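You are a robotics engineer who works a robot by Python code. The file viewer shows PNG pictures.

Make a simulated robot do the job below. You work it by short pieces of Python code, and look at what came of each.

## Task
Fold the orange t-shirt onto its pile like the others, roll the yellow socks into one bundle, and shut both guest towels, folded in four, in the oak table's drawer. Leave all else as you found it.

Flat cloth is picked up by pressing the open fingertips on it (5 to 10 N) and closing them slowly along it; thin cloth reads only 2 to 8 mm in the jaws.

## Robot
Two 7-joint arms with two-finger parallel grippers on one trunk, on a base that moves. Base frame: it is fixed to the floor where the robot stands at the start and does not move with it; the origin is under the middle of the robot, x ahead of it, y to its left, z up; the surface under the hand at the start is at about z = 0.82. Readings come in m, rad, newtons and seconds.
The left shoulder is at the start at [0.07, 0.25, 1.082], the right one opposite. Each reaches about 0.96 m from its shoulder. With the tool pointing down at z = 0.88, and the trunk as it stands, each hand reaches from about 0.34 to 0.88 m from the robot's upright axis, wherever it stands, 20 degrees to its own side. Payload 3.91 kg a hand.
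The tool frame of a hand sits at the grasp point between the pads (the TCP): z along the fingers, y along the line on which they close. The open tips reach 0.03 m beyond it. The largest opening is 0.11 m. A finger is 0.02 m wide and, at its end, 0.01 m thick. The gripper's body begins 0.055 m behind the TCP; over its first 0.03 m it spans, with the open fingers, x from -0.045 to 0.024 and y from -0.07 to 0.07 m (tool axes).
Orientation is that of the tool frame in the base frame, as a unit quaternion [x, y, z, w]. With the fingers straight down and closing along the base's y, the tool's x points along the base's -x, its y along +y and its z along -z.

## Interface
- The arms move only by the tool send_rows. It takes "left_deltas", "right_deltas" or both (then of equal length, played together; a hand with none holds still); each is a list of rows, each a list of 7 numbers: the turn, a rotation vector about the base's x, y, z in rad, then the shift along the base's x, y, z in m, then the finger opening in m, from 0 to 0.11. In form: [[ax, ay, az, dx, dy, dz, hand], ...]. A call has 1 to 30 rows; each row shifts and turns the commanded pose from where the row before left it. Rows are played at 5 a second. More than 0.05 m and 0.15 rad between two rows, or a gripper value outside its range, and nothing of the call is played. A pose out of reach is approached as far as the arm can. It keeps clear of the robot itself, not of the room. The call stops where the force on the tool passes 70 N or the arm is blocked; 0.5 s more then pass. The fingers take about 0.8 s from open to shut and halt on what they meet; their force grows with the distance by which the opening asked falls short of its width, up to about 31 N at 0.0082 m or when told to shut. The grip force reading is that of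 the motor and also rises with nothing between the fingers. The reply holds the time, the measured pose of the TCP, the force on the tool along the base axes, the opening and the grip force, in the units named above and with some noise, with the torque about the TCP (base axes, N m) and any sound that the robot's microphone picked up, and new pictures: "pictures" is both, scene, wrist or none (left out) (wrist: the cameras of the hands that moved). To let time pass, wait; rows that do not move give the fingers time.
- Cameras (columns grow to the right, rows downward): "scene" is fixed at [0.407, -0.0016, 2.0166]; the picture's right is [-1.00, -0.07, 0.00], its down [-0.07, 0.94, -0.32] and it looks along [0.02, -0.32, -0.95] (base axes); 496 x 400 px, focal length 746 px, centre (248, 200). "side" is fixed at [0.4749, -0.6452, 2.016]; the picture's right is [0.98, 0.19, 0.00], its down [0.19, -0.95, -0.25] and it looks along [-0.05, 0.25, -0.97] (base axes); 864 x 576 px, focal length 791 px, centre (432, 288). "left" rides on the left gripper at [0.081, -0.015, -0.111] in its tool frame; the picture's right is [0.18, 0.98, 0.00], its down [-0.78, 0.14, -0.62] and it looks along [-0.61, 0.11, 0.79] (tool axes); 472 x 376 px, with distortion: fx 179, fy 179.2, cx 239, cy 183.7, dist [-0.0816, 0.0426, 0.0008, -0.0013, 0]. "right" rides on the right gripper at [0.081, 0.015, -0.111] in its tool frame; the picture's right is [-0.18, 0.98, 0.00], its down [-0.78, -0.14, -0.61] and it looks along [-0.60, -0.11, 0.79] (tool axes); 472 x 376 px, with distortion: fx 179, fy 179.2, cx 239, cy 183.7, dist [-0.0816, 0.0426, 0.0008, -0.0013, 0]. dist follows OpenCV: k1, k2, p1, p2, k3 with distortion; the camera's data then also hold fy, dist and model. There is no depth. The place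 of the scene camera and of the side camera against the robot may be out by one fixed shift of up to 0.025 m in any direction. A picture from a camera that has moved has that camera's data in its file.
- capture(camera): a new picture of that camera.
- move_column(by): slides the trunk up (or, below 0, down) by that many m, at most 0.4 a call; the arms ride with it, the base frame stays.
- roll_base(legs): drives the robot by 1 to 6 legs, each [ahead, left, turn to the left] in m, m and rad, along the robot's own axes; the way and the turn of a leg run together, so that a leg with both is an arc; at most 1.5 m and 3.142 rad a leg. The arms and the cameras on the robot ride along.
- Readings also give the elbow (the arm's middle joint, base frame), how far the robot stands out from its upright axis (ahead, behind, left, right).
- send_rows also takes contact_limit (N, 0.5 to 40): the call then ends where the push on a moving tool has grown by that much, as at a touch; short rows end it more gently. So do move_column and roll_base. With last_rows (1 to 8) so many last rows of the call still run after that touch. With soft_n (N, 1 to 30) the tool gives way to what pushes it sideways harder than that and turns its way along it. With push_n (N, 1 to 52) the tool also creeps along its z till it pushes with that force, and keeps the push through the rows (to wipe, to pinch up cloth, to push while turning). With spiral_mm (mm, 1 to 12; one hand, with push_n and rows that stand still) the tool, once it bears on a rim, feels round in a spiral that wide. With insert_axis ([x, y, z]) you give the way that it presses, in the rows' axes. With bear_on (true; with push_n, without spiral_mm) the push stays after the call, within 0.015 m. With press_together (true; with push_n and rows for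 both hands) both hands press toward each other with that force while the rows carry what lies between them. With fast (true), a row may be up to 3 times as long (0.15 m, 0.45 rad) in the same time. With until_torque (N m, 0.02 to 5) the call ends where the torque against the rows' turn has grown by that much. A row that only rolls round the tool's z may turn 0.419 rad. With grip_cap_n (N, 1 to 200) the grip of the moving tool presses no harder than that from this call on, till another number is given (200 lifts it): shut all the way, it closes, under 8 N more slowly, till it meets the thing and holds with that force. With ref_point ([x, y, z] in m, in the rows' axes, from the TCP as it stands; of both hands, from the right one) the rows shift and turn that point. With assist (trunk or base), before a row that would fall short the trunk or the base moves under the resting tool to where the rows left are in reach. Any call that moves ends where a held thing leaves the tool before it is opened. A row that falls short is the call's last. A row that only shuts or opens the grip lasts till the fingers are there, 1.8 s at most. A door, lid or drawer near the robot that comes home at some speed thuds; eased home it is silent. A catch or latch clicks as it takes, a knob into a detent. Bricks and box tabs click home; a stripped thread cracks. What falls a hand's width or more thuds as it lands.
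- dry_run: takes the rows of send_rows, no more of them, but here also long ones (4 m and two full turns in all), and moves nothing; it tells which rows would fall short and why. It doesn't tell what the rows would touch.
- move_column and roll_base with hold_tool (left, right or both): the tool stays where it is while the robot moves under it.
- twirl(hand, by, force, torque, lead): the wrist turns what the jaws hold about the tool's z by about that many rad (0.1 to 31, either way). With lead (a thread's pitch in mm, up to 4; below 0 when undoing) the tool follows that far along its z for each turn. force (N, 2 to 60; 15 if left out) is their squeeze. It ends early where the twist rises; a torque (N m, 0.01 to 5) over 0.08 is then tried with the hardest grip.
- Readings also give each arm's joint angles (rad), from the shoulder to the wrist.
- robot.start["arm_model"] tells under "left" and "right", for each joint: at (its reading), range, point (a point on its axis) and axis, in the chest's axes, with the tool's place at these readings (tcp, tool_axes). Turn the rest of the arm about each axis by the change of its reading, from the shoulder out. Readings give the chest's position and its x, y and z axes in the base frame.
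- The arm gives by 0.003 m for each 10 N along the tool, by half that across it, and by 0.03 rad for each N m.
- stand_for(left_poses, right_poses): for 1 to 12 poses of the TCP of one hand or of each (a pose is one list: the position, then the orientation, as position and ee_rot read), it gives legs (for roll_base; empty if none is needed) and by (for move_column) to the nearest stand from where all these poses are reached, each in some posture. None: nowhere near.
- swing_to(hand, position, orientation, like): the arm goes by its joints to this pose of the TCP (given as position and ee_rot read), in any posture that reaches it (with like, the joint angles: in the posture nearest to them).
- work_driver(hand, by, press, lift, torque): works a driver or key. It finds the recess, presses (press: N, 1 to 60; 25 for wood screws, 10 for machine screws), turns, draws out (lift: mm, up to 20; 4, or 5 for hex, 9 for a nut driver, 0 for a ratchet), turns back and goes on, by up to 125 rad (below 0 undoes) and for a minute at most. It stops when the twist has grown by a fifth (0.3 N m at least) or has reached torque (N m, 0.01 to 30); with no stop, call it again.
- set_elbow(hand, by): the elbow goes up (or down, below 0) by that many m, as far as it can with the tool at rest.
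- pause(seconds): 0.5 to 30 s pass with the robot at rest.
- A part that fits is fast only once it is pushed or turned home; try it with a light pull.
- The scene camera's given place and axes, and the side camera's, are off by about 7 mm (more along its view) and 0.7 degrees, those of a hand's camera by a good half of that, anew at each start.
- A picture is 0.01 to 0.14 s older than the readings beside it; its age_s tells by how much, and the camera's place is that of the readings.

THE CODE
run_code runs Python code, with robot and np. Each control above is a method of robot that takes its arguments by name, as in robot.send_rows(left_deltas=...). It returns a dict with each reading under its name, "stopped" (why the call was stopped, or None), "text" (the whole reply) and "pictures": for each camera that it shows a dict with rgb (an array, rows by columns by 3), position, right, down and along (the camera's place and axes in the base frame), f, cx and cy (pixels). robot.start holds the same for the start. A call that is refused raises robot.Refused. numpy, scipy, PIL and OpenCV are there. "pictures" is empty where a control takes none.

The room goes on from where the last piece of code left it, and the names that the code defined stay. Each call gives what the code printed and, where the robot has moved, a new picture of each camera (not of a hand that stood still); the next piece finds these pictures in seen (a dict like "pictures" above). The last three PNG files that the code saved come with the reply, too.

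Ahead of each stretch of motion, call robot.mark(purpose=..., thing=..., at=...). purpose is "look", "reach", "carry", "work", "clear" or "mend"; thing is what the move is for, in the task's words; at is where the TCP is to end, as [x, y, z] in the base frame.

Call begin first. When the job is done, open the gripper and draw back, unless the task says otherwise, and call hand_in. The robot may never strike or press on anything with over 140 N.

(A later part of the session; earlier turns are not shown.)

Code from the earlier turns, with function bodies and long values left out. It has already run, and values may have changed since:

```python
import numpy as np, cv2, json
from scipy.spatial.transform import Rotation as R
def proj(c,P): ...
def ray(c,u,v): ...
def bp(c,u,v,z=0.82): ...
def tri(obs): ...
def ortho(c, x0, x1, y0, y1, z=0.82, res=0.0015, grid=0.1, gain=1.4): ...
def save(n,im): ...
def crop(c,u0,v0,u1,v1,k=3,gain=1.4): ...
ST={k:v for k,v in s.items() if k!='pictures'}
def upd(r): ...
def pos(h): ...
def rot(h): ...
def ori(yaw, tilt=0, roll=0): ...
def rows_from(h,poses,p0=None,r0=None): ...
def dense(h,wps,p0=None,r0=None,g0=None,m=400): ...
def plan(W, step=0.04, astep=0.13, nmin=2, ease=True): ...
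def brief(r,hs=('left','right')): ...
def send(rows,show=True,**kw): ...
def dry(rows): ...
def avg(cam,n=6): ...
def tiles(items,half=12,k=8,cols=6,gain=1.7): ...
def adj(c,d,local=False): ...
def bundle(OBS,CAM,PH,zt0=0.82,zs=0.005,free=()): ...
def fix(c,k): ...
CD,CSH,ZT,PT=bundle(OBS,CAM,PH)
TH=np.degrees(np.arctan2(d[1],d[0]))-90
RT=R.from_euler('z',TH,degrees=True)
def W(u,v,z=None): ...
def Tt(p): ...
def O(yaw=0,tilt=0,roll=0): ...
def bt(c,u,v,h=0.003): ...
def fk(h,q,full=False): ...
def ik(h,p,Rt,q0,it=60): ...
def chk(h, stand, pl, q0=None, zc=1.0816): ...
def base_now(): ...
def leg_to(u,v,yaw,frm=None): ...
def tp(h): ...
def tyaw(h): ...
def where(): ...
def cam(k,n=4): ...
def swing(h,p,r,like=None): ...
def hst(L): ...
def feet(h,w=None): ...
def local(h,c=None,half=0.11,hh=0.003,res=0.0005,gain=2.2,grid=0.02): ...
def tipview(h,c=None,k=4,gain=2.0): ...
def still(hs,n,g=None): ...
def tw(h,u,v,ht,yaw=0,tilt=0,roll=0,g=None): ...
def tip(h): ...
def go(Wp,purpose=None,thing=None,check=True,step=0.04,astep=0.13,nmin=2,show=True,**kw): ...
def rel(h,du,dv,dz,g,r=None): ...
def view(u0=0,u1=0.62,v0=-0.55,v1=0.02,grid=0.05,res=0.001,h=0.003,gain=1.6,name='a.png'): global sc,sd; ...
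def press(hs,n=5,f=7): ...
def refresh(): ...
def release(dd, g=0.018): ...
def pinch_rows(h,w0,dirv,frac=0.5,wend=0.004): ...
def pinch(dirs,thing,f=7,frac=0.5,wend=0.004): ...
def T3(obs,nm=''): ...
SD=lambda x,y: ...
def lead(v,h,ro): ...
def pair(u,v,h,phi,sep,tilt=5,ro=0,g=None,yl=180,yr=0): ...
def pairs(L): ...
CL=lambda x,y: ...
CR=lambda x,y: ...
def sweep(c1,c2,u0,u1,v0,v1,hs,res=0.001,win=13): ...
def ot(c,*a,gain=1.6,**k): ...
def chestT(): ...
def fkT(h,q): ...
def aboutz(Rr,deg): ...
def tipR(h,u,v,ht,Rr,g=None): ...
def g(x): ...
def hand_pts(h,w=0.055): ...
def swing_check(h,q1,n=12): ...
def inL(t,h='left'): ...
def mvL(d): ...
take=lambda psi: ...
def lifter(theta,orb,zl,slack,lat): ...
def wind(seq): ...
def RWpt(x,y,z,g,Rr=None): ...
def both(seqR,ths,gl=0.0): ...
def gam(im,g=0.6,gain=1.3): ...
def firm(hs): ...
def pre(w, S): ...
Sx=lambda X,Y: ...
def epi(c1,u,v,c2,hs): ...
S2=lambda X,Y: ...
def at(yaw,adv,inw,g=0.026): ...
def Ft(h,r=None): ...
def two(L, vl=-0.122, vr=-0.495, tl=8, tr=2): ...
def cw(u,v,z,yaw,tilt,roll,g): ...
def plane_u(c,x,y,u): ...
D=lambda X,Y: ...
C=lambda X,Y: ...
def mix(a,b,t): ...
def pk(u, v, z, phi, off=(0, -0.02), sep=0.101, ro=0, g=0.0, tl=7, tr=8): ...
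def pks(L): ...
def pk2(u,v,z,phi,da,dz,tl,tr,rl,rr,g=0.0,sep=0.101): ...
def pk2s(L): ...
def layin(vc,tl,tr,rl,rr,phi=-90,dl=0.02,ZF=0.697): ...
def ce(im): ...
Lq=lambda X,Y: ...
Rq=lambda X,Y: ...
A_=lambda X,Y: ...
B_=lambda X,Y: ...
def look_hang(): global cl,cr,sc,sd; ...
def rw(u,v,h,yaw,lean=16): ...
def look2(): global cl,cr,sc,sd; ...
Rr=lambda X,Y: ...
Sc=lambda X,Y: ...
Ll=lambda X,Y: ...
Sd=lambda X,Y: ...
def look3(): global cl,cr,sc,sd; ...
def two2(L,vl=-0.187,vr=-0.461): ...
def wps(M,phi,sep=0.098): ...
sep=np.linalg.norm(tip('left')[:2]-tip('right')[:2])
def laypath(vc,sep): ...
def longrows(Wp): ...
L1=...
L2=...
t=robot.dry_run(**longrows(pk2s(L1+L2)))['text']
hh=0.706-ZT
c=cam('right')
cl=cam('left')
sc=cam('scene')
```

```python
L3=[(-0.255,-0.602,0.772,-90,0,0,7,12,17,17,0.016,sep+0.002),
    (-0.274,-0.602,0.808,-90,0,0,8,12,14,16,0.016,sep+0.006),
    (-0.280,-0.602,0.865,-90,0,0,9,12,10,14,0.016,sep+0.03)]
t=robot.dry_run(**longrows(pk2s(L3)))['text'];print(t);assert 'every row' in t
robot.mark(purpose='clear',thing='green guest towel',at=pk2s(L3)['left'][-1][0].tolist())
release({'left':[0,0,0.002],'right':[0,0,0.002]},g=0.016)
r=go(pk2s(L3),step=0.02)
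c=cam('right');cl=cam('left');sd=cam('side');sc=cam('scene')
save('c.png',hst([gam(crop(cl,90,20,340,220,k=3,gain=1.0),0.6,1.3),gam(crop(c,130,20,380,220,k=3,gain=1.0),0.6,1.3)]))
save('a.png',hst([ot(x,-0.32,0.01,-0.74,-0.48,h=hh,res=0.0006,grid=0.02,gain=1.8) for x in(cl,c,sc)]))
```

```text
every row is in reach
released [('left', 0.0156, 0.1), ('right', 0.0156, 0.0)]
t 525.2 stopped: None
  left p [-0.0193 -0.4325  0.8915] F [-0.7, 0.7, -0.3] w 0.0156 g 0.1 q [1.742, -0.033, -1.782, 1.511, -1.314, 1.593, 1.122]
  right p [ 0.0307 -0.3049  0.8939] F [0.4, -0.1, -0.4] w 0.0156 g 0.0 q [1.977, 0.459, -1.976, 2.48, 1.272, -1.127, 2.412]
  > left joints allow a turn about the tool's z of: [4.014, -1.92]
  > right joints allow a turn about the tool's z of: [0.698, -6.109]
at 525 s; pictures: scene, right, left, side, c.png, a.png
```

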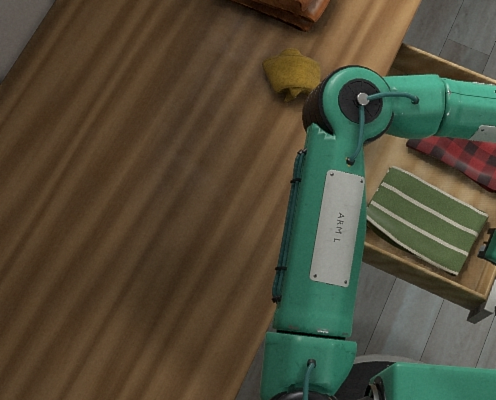

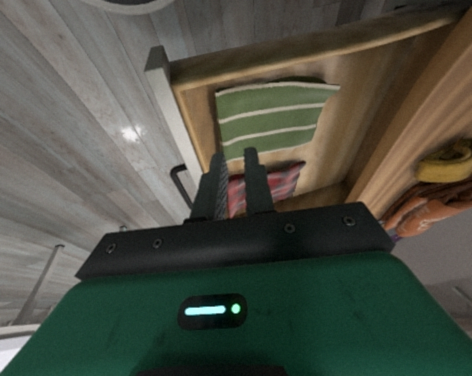

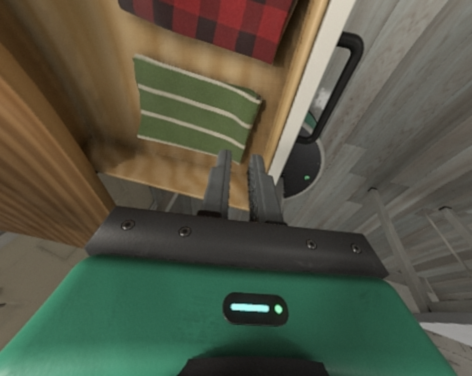

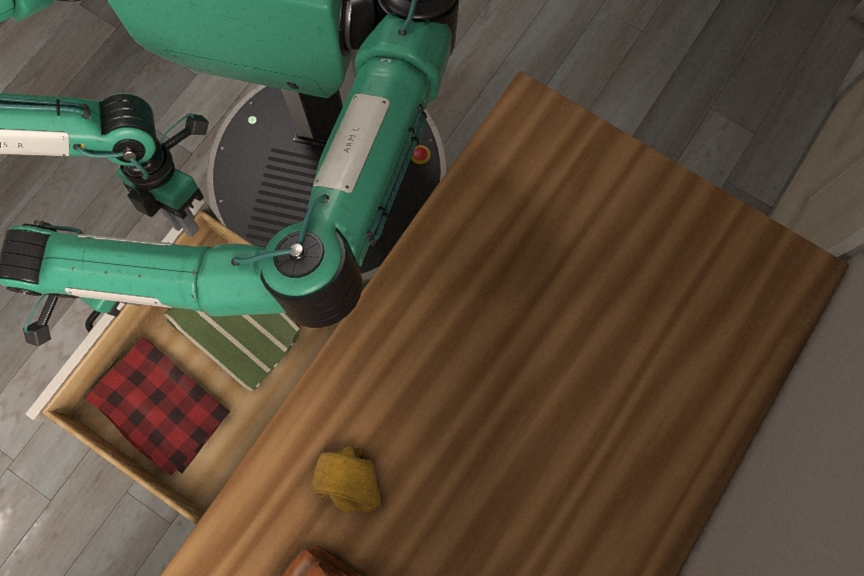

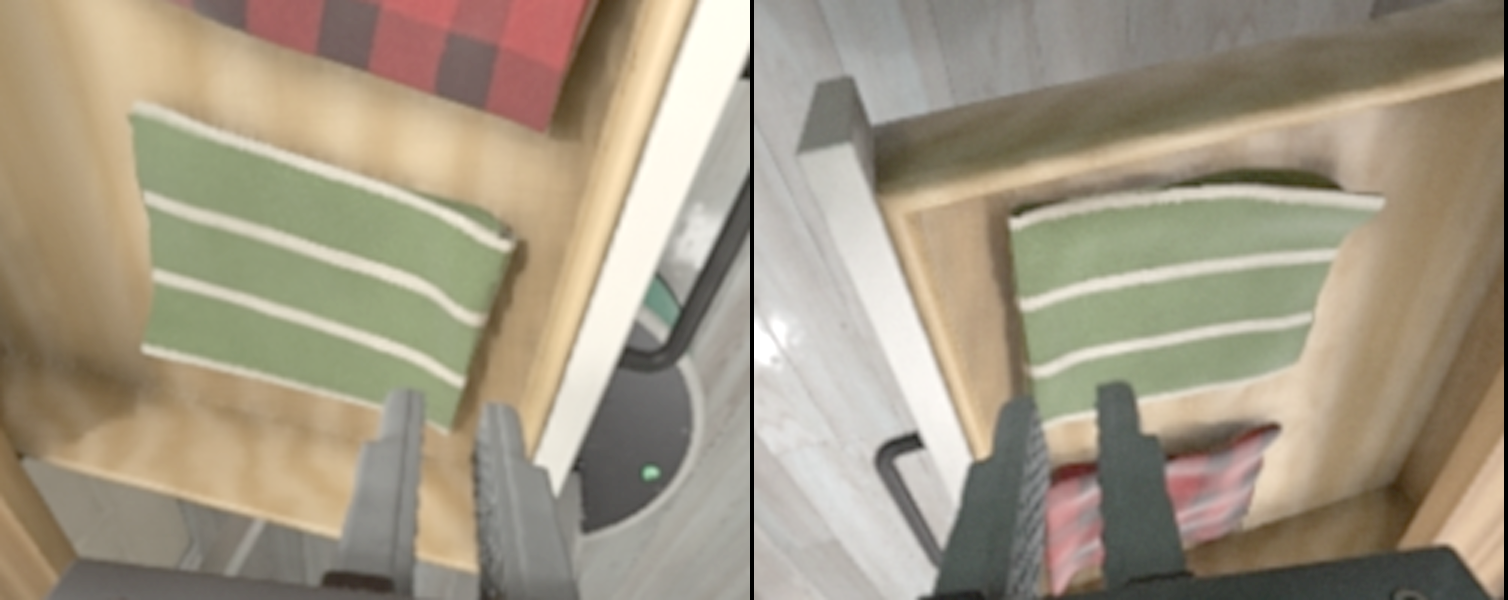

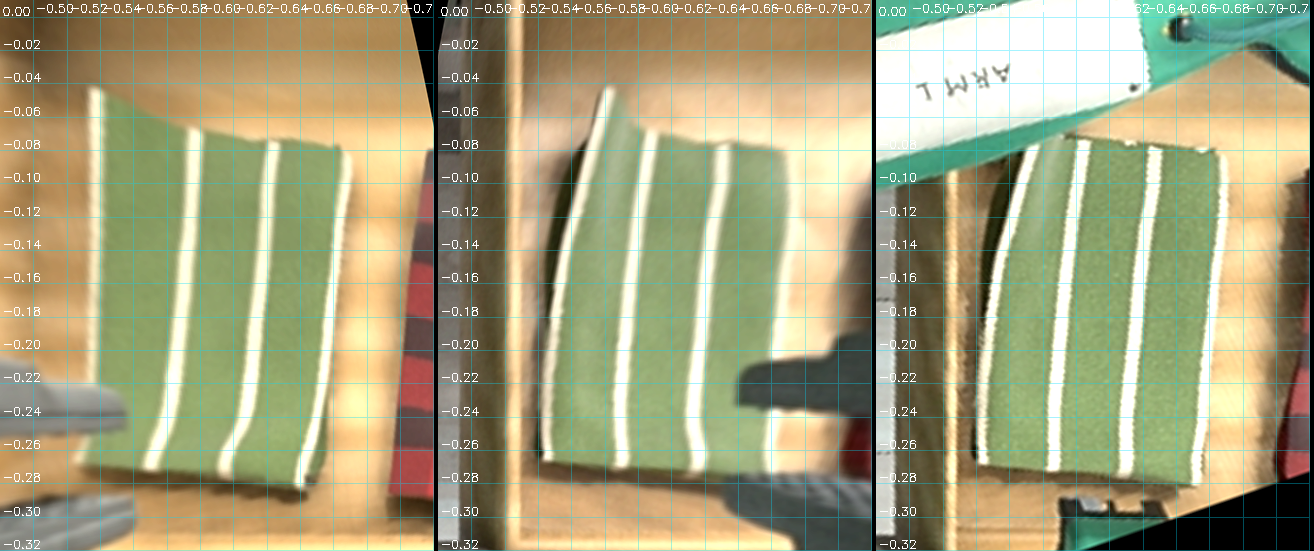

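```python
c=cam('right',8);cl=cam('left',8)
zf=0.702-ZT
def TT(o,n):
    t=T3(o,n);print('   over floor %.3f'%(t[2]-zf))
TT([(cl,90+143/3,20+350/3),(c,130+(1384-754)/3,20+203/3)],'cupped corner')
TT([(cl,90+153/3,20+275/3),(c,130+(1338-754)/3,20+255/3)],'stripe 1 end')
TT([(cl,90+145/3,20+197/3),(c,130+(1312-754)/3,20+318/3)],'stripe 2 end')
TT([(cl,90+450/3,20+430/3),(c,130+(1012-754)/3,20+222/3)],'fold corner near')
TT([(cl,90+462/3,20+385/3),(c,130+(1022-754)/3,20+306/3)],'fold s1')
TT([(cl,90+480/3,20+320/3),(c,130+(1030-754)/3,20+373/3)],'fold s2')
save('c.png',hst([gam(crop(c,200,65,360,225,k=6,gain=1.0),0.6,1.3)]))
sd=cam('side',8);save('b.png',gam(crop(sd,60,280,340,500,k=4,gain=1.0),0.6,1.3))
where();print(ST['left_joint angles'],ST['right_joint angles'])
```

```text
cupped corner [-0.075 -0.564 -0.084] [array([-0.2,  0. ]), array([-0.3, -0. ])]
   over floor 0.040
stripe 1 end [-0.076 -0.603 -0.108] [array([-0.4,  0. ]), array([-0.5, -0. ])]
   over floor 0.016
stripe 2 end [-0.082 -0.647 -0.112] [array([-0.2, -0. ]), array([-0.2, -0. ])]
   over floor 0.012
fold corner near [-0.268 -0.54  -0.106] [array([-1.2, -0.2]), array([-1.6,  0.4])]
   over floor 0.018
fold s1 [-0.272 -0.581 -0.101] [array([-0.7, -0.1]), array([-0.8,  0.2])]
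   over floor 0.023
fold s2 [-0.275 -0.624 -0.102] [array([-0.5, -0.1]), array([-0.4,  0.1])]
   over floor 0.021
base [ -0.36   -0.171 -69.608] chest z 1.0851
  left uvz [-0.2854 -0.6696  0.8915] yaw 90 zaxis [ 0.17  0.16 -0.97] w 0.0156 elbow [ 0.   -0.53  1.15]
  right uvz [-0.2862 -0.5325  0.8939] yaw -90 zaxis [ 0.25 -0.2  -0.95] w 0.0156 elbow [-0.6  -0.7   1.22]
[1.742, -0.033, -1.782, 1.511, -1.314, 1.593, 1.122] [1.977, 0.459, -1.976, 2.48, 1.272, -1.127, 2.412]
at 525 s; pictures: c.png, b.png
```

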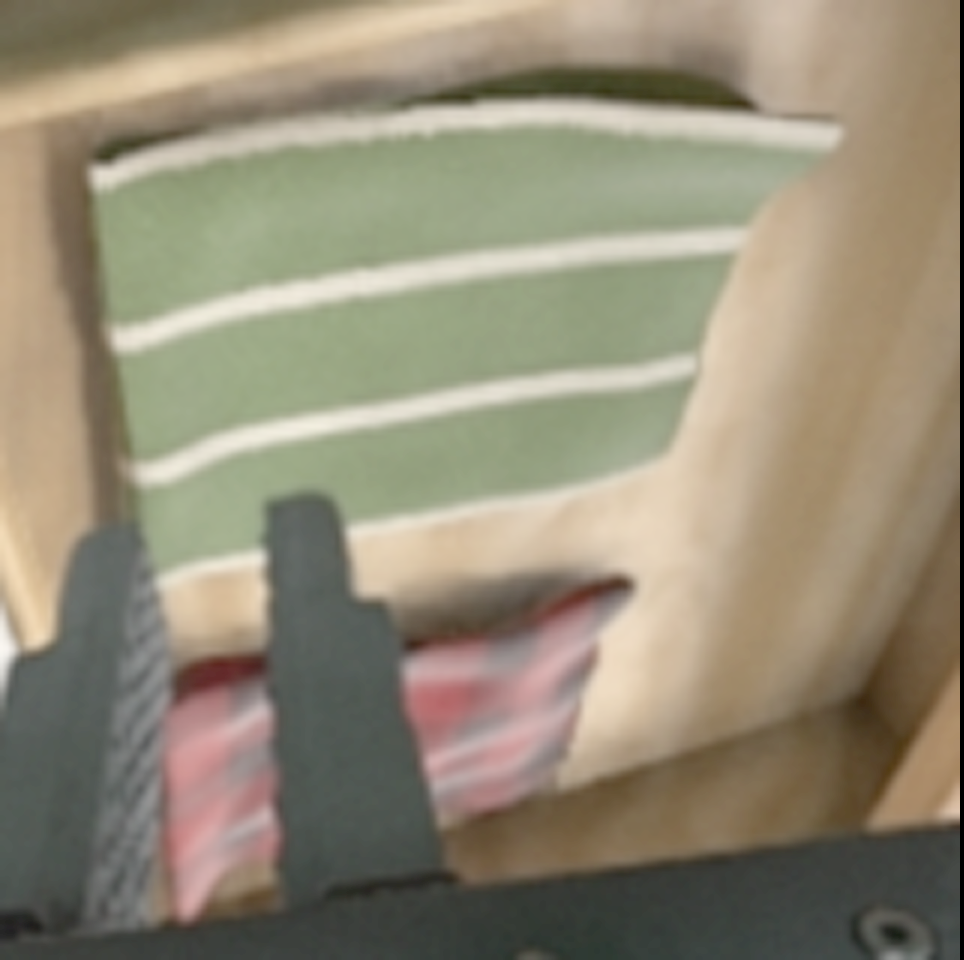

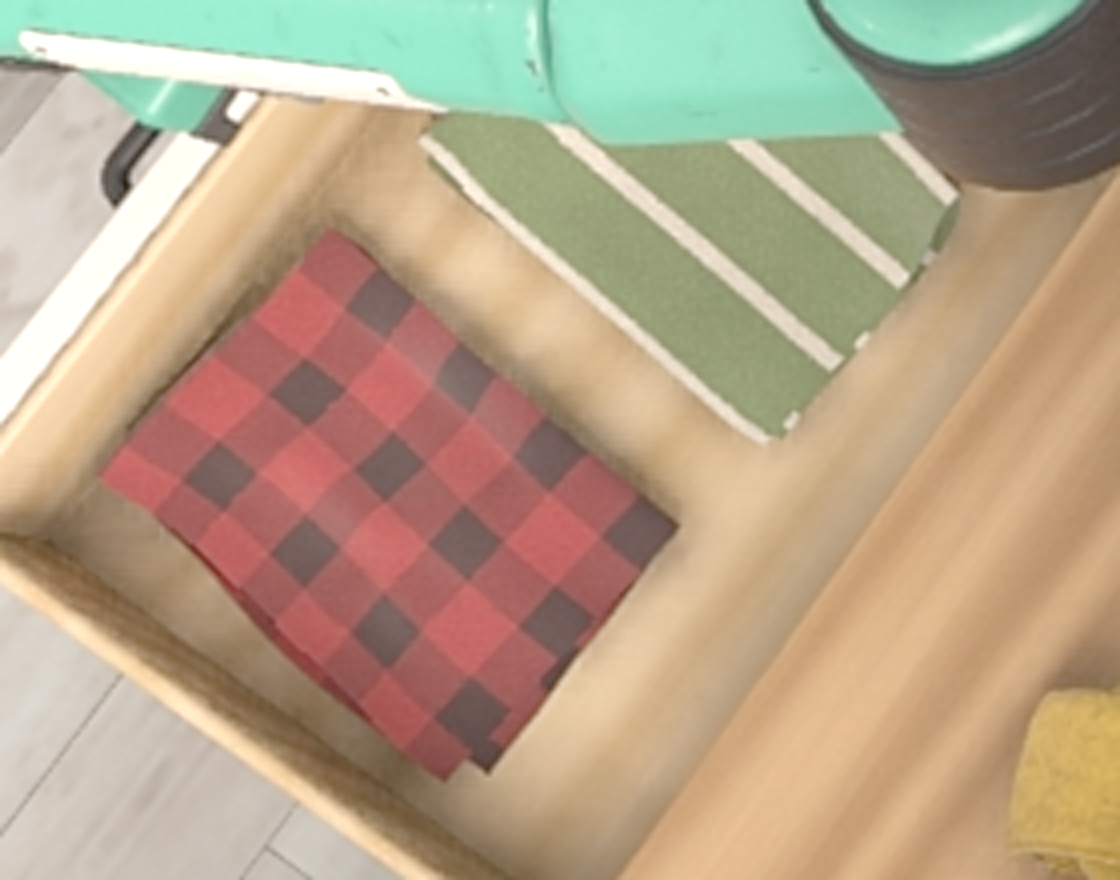

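```python
sc=cam('scene',8)
save('a.png',gam(crop(cl,100,0,320,90,k=5,gain=1.0),0.7,1.3))
save('c.png',gam(crop(c,215,150,320,230,k=10,gain=1.0),0.7,1.3))
for h_ in(0.008,0.02,0.035):
    pass
save('b.png',hst([ot(x,-0.32,-0.05,-0.90,-0.68,h=zf+0.015,res=0.0006,grid=0.02,gain=1.9) for x in(cl,c,sd,sc)]))
```

```text
at 525 s; pictures: a.png, c.png, b.png
```

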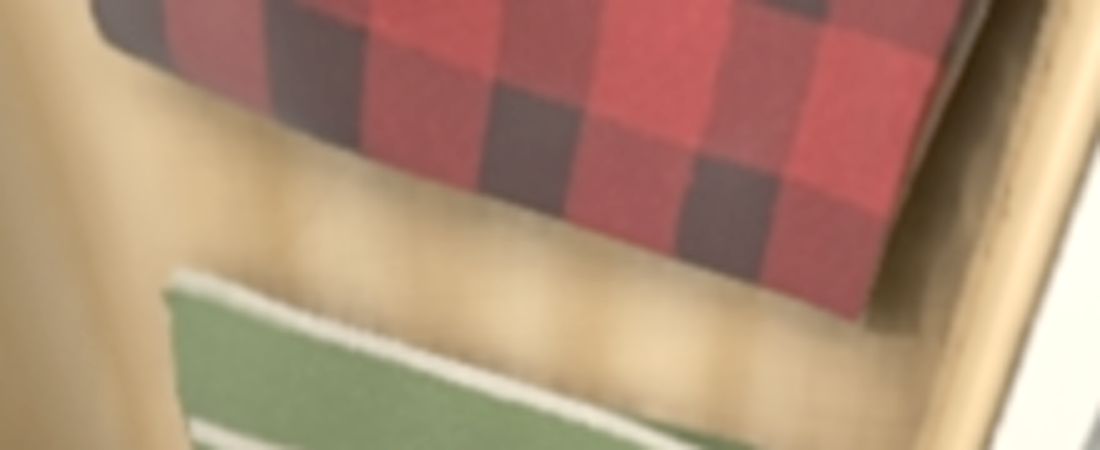

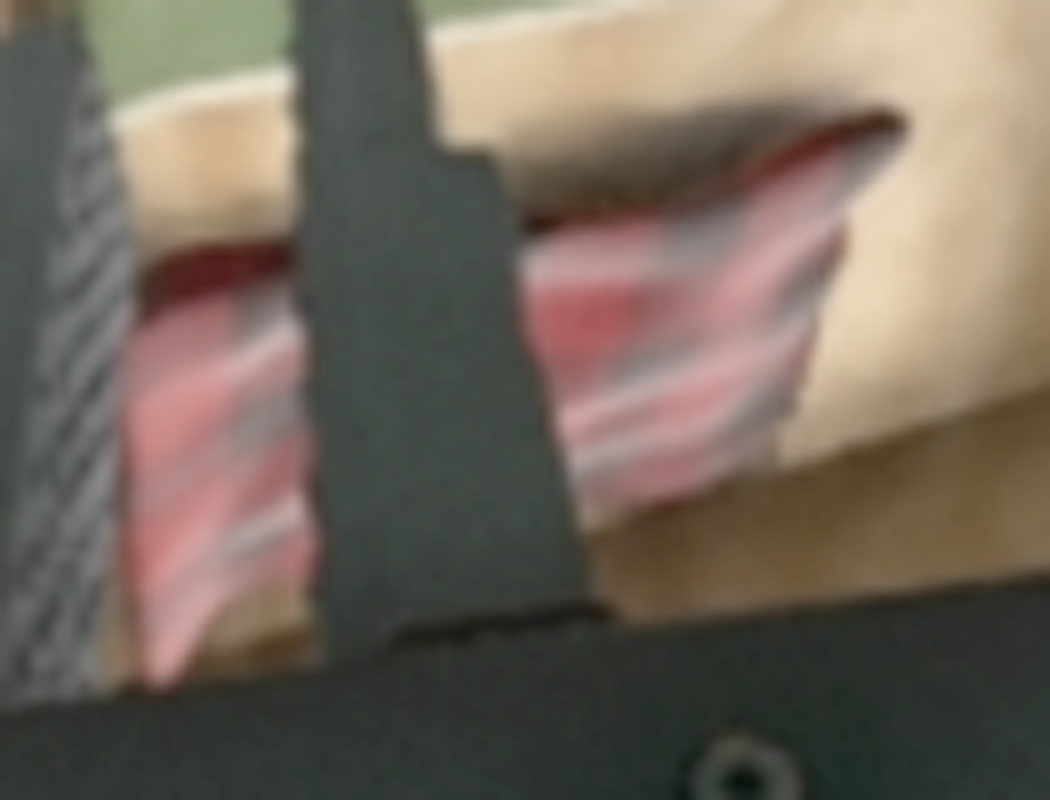

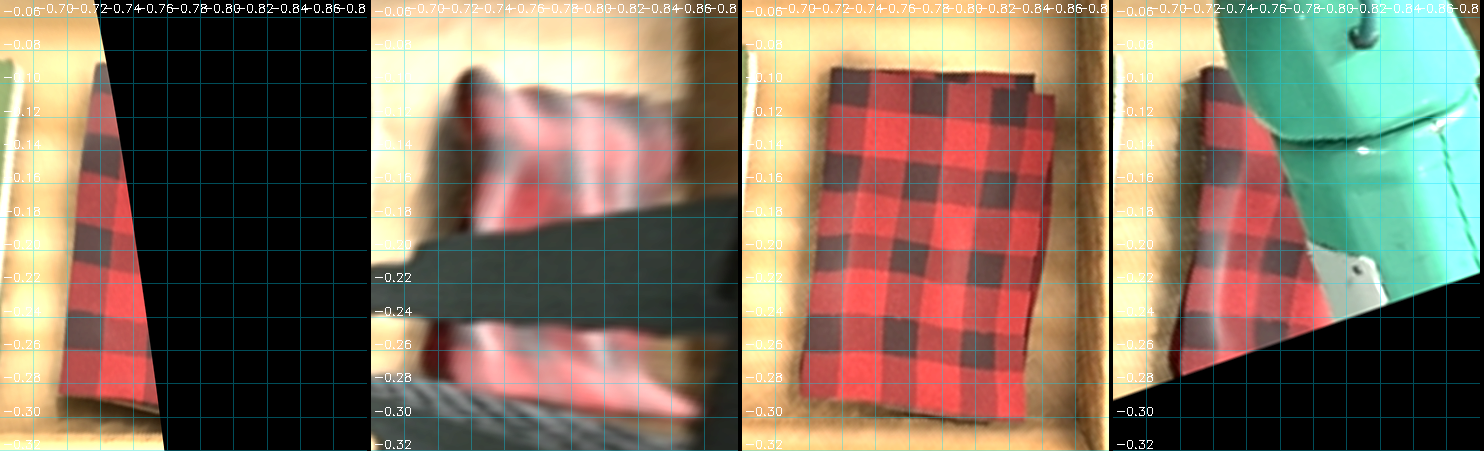

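```python
def lt(u,v,z,yaw=90,tilt=0,roll=0,g=0.036): return tw('left',u,v,z-ZT,yaw,tilt,roll,g)
Lw=[lt(-0.17,-0.645,0.855,90,6,-4,0.025),lt(-0.114,-0.585,0.79,90,2,0),lt(-0.108,-0.573,0.738),lt(-0.108,-0.556,0.713),lt(-0.110,-0.555,0.78),lt(-0.085,-0.55,0.90)]
for tl_ in(0,8,-8):
  Rw=[cw(-0.36,-0.54,0.895,-90,10,22,0.02),cw(-0.41,-0.60,0.86,-90,5,34,0.026),cw(-0.425,-0.66,0.815,-90,tl_,45,0.03),cw(-0.415,-0.686,0.785,-90,tl_,50,0.03),cw(-0.408,-0.689,0.778,-90,tl_,50,0.03),cw(-0.402,-0.690,0.772,-90,tl_,50,0.03)]
  Lx=Lw+[lt(0.05,-0.45,0.95,110),lt(0.1,-0.40,0.95,110),lt(0.1,-0.40,0.95,110),lt(0.1,-0.40,0.95,110)]
  Rx=Rw+[cw(-0.375,-0.690,0.747,-90,tl_,50,0.03),cw(-0.2,-0.690,0.747,-90,tl_,50,0.03),cw(-0.045,-0.692,0.747,-90,tl_,50,0.03),cw(-0.10,-0.69,0.80,-90,tl_,50,0.03)]
  print(tl_,robot.dry_run(**longrows({'left':Lx,'right':Rx}))['text'])
ims=[]
for x in(cl,c):
    im=np.ascontiguousarray(cv2.resize(gam(x['rgb']),None,fx=2,fy=2,interpolation=cv2.INTER_CUBIC))
    for v_ in(-0.63,-0.66,-0.694,-0.73,-0.76):
        p=proj(x,W(-0.366,v_,0.7395))[0]
        if np.isfinite(p).all(): cv2.circle(im,(int(p[0]*2+0.5),int(p[1]*2+0.5)),3,(255,0,0),-1)
    ims.append(im[:520,250:800])
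save('a.png',hst(ims))
```

```text
0 right hand would fall short: row 1, 2, 3 (row 1: joint 4 at its end (1 is at the shoulder); short by 0.058 m and 0.105 rad; the last pose is in reach with the trunk moved by 0.1 m; with assist the robot looks for a place from which the rows are in reach)
8 right hand would fall short: row 1, 2, 3 (row 1: joint 4 at its end (1 is at the shoulder); short by 0.058 m and 0.105 rad; the last pose is in reach with the trunk moved by 0.1 m; with assist the robot looks for a place from which the rows are in reach)
-8 right hand would fall short: row 1, 2, 3 (row 1: joint 4 at its end (1 is at the shoulder); short by 0.058 m and 0.105 rad; the last pose is in reach with the trunk moved by 0.1 m; with assist the robot looks for a place from which the rows are in reach)
at 525 s; pictures: scene, side, a.png
```

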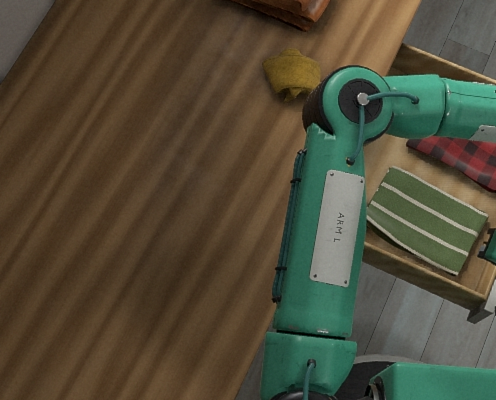

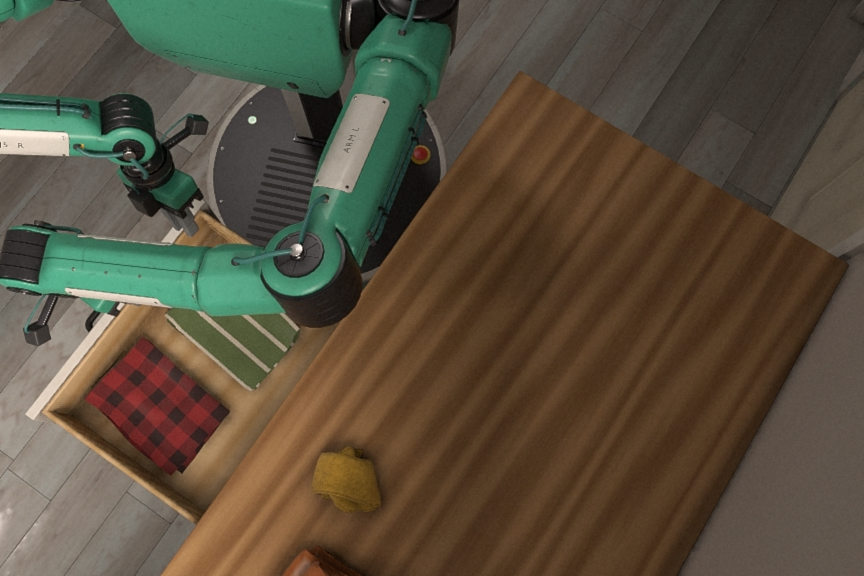

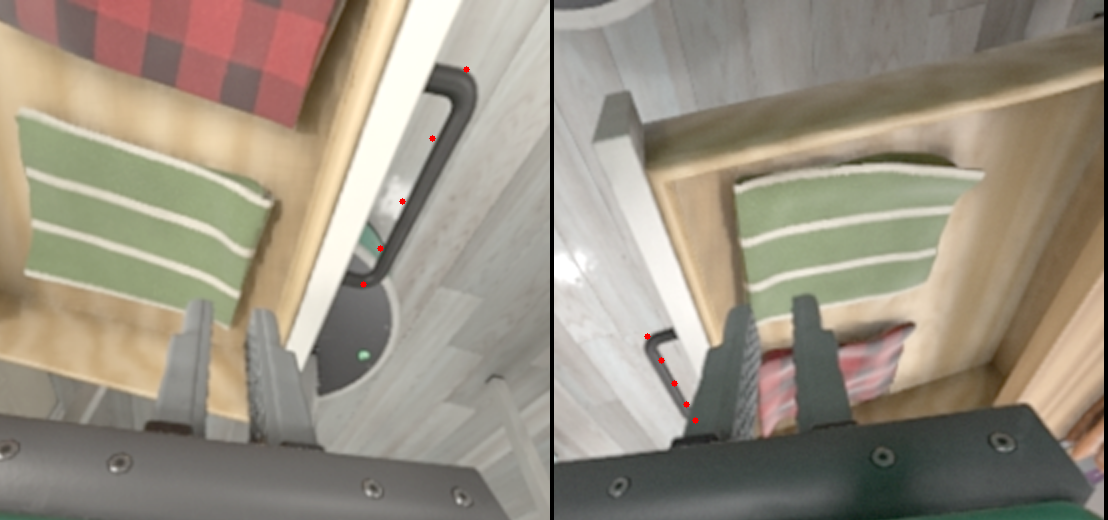

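```python
Lw=[lt(-0.17,-0.655,0.86,90,6,-4,0.025),lt(-0.114,-0.595,0.80,90,2,0),lt(-0.108,-0.573,0.738),lt(-0.108,-0.556,0.713),lt(-0.110,-0.555,0.78),lt(-0.085,-0.55,0.90)]
tl_=-4
Rw=[cw(-0.303,-0.556,0.895,-90,6,13,0.02),cw(-0.345,-0.63,0.885,-90,0,20,0.026),cw(-0.398,-0.68,0.842,-90,tl_,35,0.03),cw(-0.416,-0.69,0.803,-90,tl_,46,0.03),cw(-0.412,-0.691,0.784,-90,tl_,49,0.03),cw(-0.402,-0.692,0.772,-90,tl_,50,0.03)]
Lx=Lw+[lt(0.05,-0.45,0.95,110),lt(0.1,-0.40,0.95,110),lt(0.1,-0.40,0.95,110),lt(0.1,-0.40,0.95,110)]
Rx=Rw+[cw(-0.375,-0.692,0.747,-90,tl_,50,0.03),cw(-0.2,-0.692,0.747,-90,tl_,50,0.03),cw(-0.045,-0.692,0.747,-90,tl_,50,0.03),cw(-0.10,-0.69,0.80,-90,tl_,50,0.03)]
print(robot.dry_run(**longrows({'left':Lx,'right':Rx}))['text'])
dry(plan({'left':Lw,'right':Rw},step=0.03))
Rb=R.from_euler('z',TH+base_now()[2],degrees=True);cc=W(*base_now()[:2],1.085)
for h,ws in(('left',Lx),('right',Rx)):
    q=np.array(ST[h+'_joint angles'])
    for w in ws:
        q,e=ik(h,Rb.inv().apply(w[0]-cc),Rb.inv()*w[1],q);J=fk(h,q,True)[2]
        print(h[0],Tt(w[0]).round(3),'%.3f'%e,q.round(2),'elbow',Tt(Rb.apply(J[3])+cc).round(2),'wrist',Tt(Rb.apply(J[5])+cc).round(2))
```

```text
every row is in reach
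19 rows: every row is in reach
l [-0.172 -0.658  0.887] 0.000 [ 1.75  0.27 -1.82  1.7  -1.36  1.47  1.02] elbow [ 0.12 -0.48  1.15] wrist [-0.19 -0.68  1.08]
l [-0.114 -0.596  0.827] 0.000 [ 1.6   0.53 -1.8   1.96 -1.59  1.38  1.07] elbow [ 0.2  -0.41  1.09] wrist [-0.11 -0.6   1.02]
l [-0.108 -0.573  0.765] 0.000 [ 1.44  0.57 -1.79  2.01 -1.79  1.36  1.12] elbow [ 0.21 -0.4   1.04] wrist [-0.11 -0.57  0.96]
l [-0.108 -0.556  0.74 ] 0.000 [ 1.37  0.6  -1.78  2.04 -1.87  1.36  1.13] elbow [ 0.21 -0.39  1.01] wrist [-0.11 -0.56  0.93]
l [-0.11  -0.555  0.807] 0.000 [ 1.51  0.6  -1.76  2.1  -1.73  1.41  1.16] elbow [ 0.22 -0.39  1.06] wrist [-0.11 -0.56  1.  ]
l [-0.085 -0.55   0.927] 0.000 [ 1.79  0.68 -1.72  2.14 -1.44  1.47  1.08] elbow [ 0.23 -0.36  1.15] wrist [-0.09 -0.55  1.12]
l [ 0.05  -0.45   0.977] 0.000 [ 1.9   1.17 -1.67  2.31 -1.34  1.64  1.13] elbow [ 0.3  -0.17  1.14] wrist [ 0.05 -0.45  1.17]
l [ 0.1   -0.4    0.977] 0.000 [ 1.83  1.39 -1.57  2.35 -1.36  1.72  0.97] elbow [ 0.3  -0.09  1.11] wrist [ 0.1  -0.4   1.17]
l [ 0.1   -0.4    0.977] 0.000 [ 1.8   1.39 -1.53  2.35 -1.36  1.73  0.97] elbow [ 0.3  -0.09  1.11] wrist [ 0.1  -0.4   1.17]
l [ 0.1   -0.4    0.977] 0.000 [ 1.78  1.39 -1.52  2.35 -1.36  1.73  0.97] elbow [ 0.3  -0.09  1.1 ] wrist [ 0.1  -0.4   1.17]
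r [-0.303 -0.556  0.895] 0.000 [ 1.69  0.67 -1.71  2.42  1.37 -1.31  2.13] elbow [-0.67 -0.7   1.12] wrist [-0.35 -0.54  1.08]
r [-0.345 -0.63   0.885] 0.000 [ 1.48  0.96 -1.54  2.31  1.45 -1.23  1.71] elbow [-0.78 -0.66  1.06] wrist [-0.41 -0.63  1.06]
r [-0.398 -0.68   0.842] 0.000 [ 1.16  1.21 -1.38  2.2   1.59 -0.93  1.27] elbow [-0.86 -0.59  1.03] wrist [-0.51 -0.69  1.  ]
r [-0.416 -0.69   0.803] 0.000 [ 0.89  1.28 -1.25  2.13  1.73 -0.69  0.97] elbow [-0.89 -0.55  1.01] wrist [-0.55 -0.7   0.93]
r [-0.412 -0.691  0.784] 0.000 [ 0.75  1.25 -1.15  2.1   1.75 -0.65  0.89] elbow [-0.88 -0.55  0.99] wrist [-0.56 -0.7   0.91]
r [-0.402 -0.692  0.772] 0.000 [ 0.66  1.2  -1.07  2.07  1.71 -0.65  0.89] elbow [-0.88 -0.55  0.97] wrist [-0.55 -0.7   0.89]
r [-0.375 -0.692  0.747] 0.000 [ 0.61  1.1  -1.04  2.03  1.6  -0.67  0.95] elbow [-0.85 -0.55  0.93] wrist [-0.52 -0.7   0.87]
r [-0.2   -0.692  0.747] 0.000 [ 0.75  0.66 -1.1   1.86  1.21 -0.8   1.31] elbow [-0.71 -0.61  0.85] wrist [-0.35 -0.7   0.87]
r [-0.045 -0.692  0.747] 0.000 [ 0.84  0.28 -1.14  1.55  1.08 -0.85  1.38] elbow [-0.55 -0.63  0.83] wrist [-0.19 -0.7   0.87]
r [-0.1  -0.69  0.8 ] 0.000 [ 0.85  0.41 -1.08  1.75  1.11 -0.94  1.45] elbow [-0.6  -0.64  0.85] wrist [-0.25 -0.7   0.92]
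at 525 s; pictures: scene, side
```

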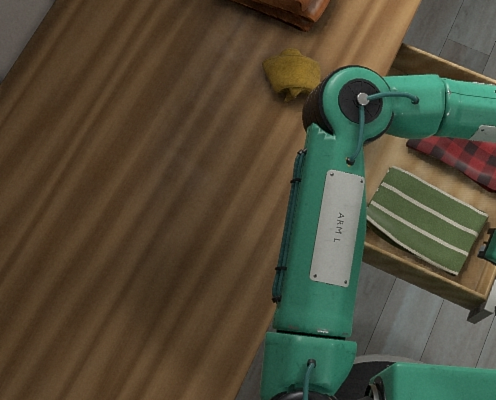

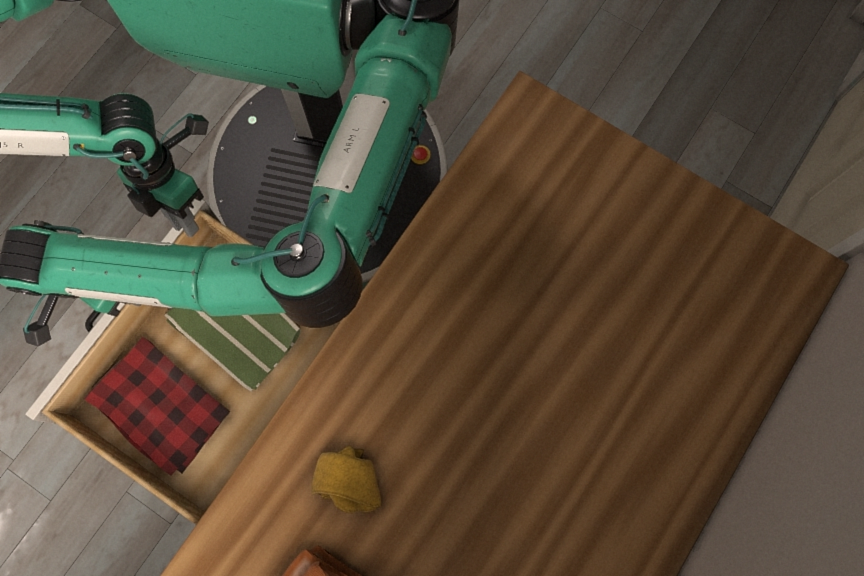

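```python
r=go({'left':Lw,'right':Rw},'work','green guest towel',step=0.026)
c=cam('right');cl=cam('left');sd=cam('side');sc=cam('scene')
save('a.png',hst([ot(x,-0.32,0.01,-0.74,-0.48,h=hh,res=0.0006,grid=0.02,gain=1.8) for x in(cl,sd,sc)]))
im=np.ascontiguousarray(cv2.resize(gam(c['rgb']),None,fx=2,fy=2,interpolation=cv2.INTER_CUBIC))
for v_ in(-0.63,-0.66,-0.694,-0.73,-0.76):
    p=proj(c,W(-0.366,v_,0.7395))[0]
    if np.isfinite(p).all(): cv2.circle(im,(int(p[0]*2+0.5),int(p[1]*2+0.5)),3,(255,0,0),-1)
save('b.png',im)
```

```text
t 530.2 stopped: None
  left p [ 0.2119 -0.3955  0.9272] F [-0.8, 0.7, -0.4] w 0.0365 g 0.0 q [1.838, 0.691, -1.772, 2.161, -1.417, 1.426, 1.087]
  right p [-0.1354 -0.4106  0.7712] F [0.3, -0.3, -0.4] w 0.0285 g 0.1 q [1.499, 1.21, -2.054, 2.094, 1.97, -0.356, 0.766]
  > left joints allow a turn about the tool's z of: [4.014, -1.92]
  > right joints allow a turn about the tool's z of: [2.967, -3.84]
at 530 s; pictures: scene, right, left, side, a.png, b.png
```

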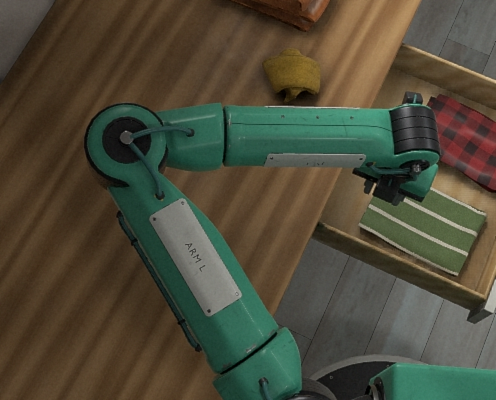

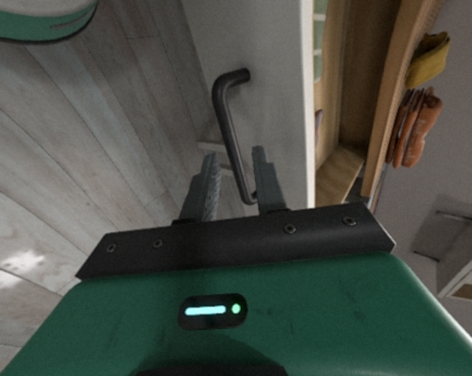

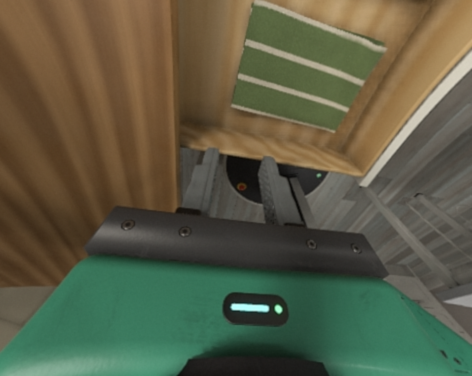

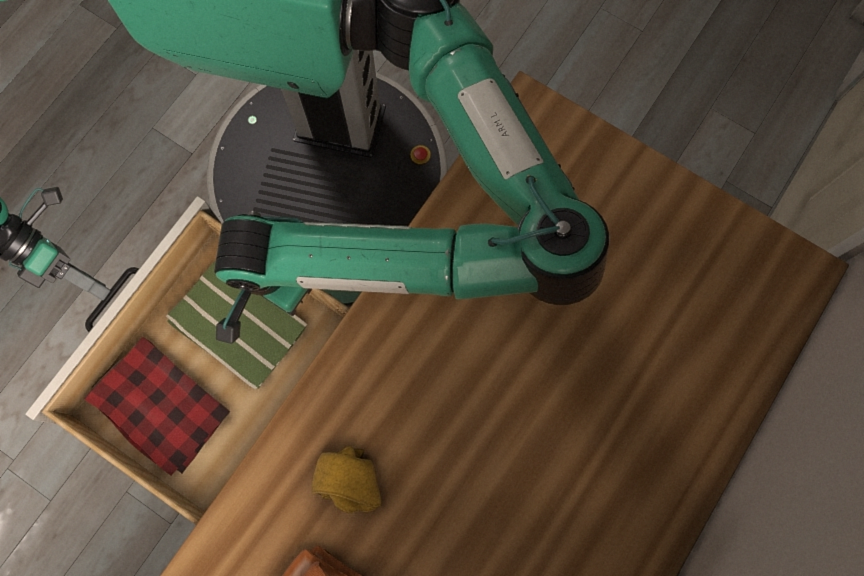

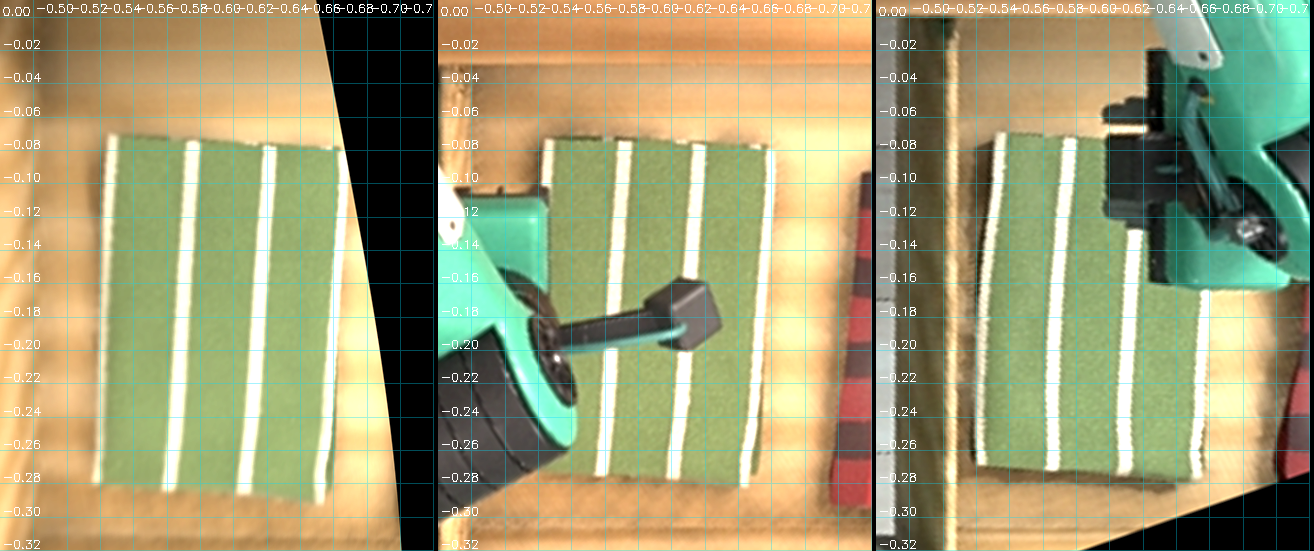

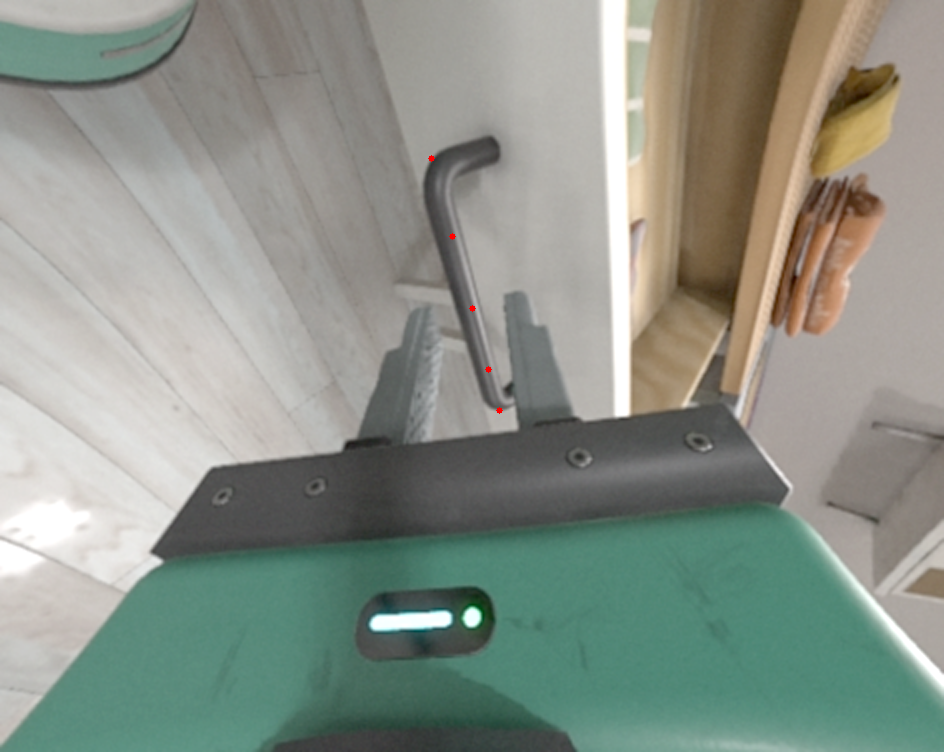

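```python
Rw=[cw(-0.3885,-0.692,0.7585,-90,-4,50,0.028),cw(-0.376,-0.692,0.7472,-90,-4,50,0.027)]
Lw=[lt(-0.04,-0.49,0.935,100,0,0,0.045),lt(0.04,-0.40,0.97,115,0,0,0.06)]
r=go({'right':Rw,'left':Lw},'reach',"oak table's drawer",step=0.035)
r=send({'right':[[0,0,0,0,0,0,0.0]]*2})
print(tp('right'))
```

```text
t 532.9 stopped: None
  right p [-0.1131 -0.4192  0.7482] F [0.5, -0.2, -0.1] w 0.0285 g 0.1 q [1.461, 1.122, -2.073, 2.051, 1.93, -0.276, 0.817]
  left p [ 0.3821 -0.3022  0.9979] F [-0.8, 0.9, -0.4] w 0.0608 g 0.2 q [2.04, 1.274, -1.7, 2.44, -1.241, 1.67, 1.248]
  > left joints allow a turn about the tool's z of: [4.189, -1.745]
  > right joints allow a turn about the tool's z of: [2.967, -3.84]
t 533.7 stopped: None
  right p [-0.1124 -0.4201  0.7479] F [1.0, -0.9, 1.3] w 0.0125 g 30.8 q [1.456, 1.122, -2.07, 2.051, 1.922, -0.271, 0.803]
  > right joints allow a turn about the tool's z of: [2.967, -3.84]
[-0.37647406 -0.69249547  0.7479    ]
at 534 s; pictures: scene, right, left, side
```

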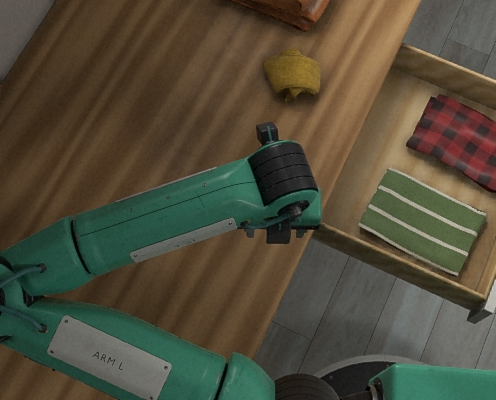

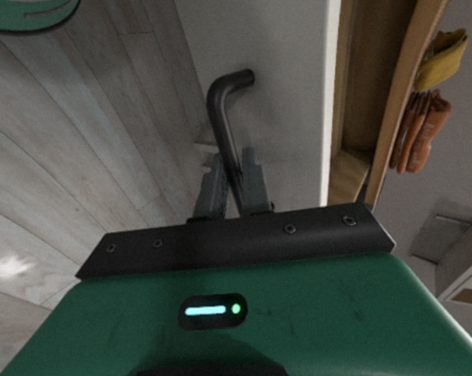

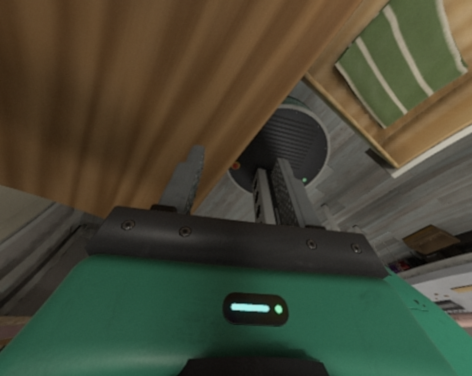

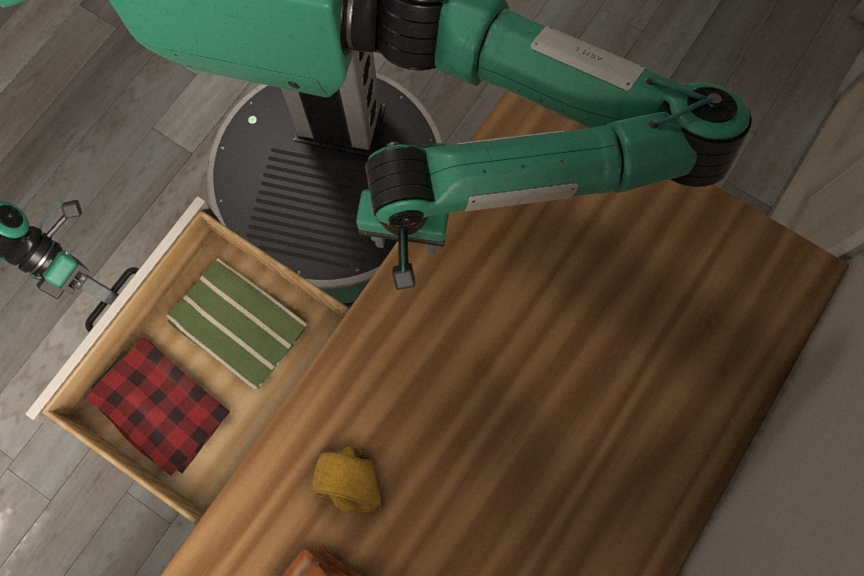

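```python
dirn=RT.apply([1,-0.005,0])
steps=[0.006,0.014]+[0.02]*12+[0.017,0.013,0.01,0.007]
print(sum(steps))
rows={'right':[[0,0,0,*map(float,dirn*s),0.0] for s in steps]}
d_=dry({'right':rows['right']+[[0,0,0,*map(float,dirn*0.01),0.0]]*3});assert 'every row' in d_['text']
robot.mark(purpose='work',thing="oak table's drawer",at=W(-0.046,-0.694,0.7478).tolist())
r=send(rows,soft_n=6)
print(tp('right'),RT.inv().apply(r['right_contact_force']));where()
```

```text
0.307
21 rows: every row is in reach
t 537.7 stopped: None
  right p [ 0.1672 -0.535   0.7488] F [-9.3, 2.1, 3.8] w 0.0125 g 30.9 q [1.393, 0.379, -1.895, 1.627, 1.265, -0.326, 1.775]
  > right joints allow a turn about the tool's z of: [2.094, -6.283]
[-0.07420344 -0.69575753  0.7488    ] [-9.41683902 -1.49102078  3.8       ]
base [ -0.36   -0.171 -69.608] chest z 1.0854
  left uvz [ 0.0395 -0.4     0.9975] yaw 115 zaxis [-0. -0. -1.] w 0.0608 elbow [ 0.29 -0.13  1.14]
  right uvz [-0.0742 -0.6958  0.7488] yaw -90 zaxis [ 0.76  0.04 -0.64] w 0.0125 elbow [-0.56 -0.72  1.01]
at 538 s; pictures: scene, right, side
```

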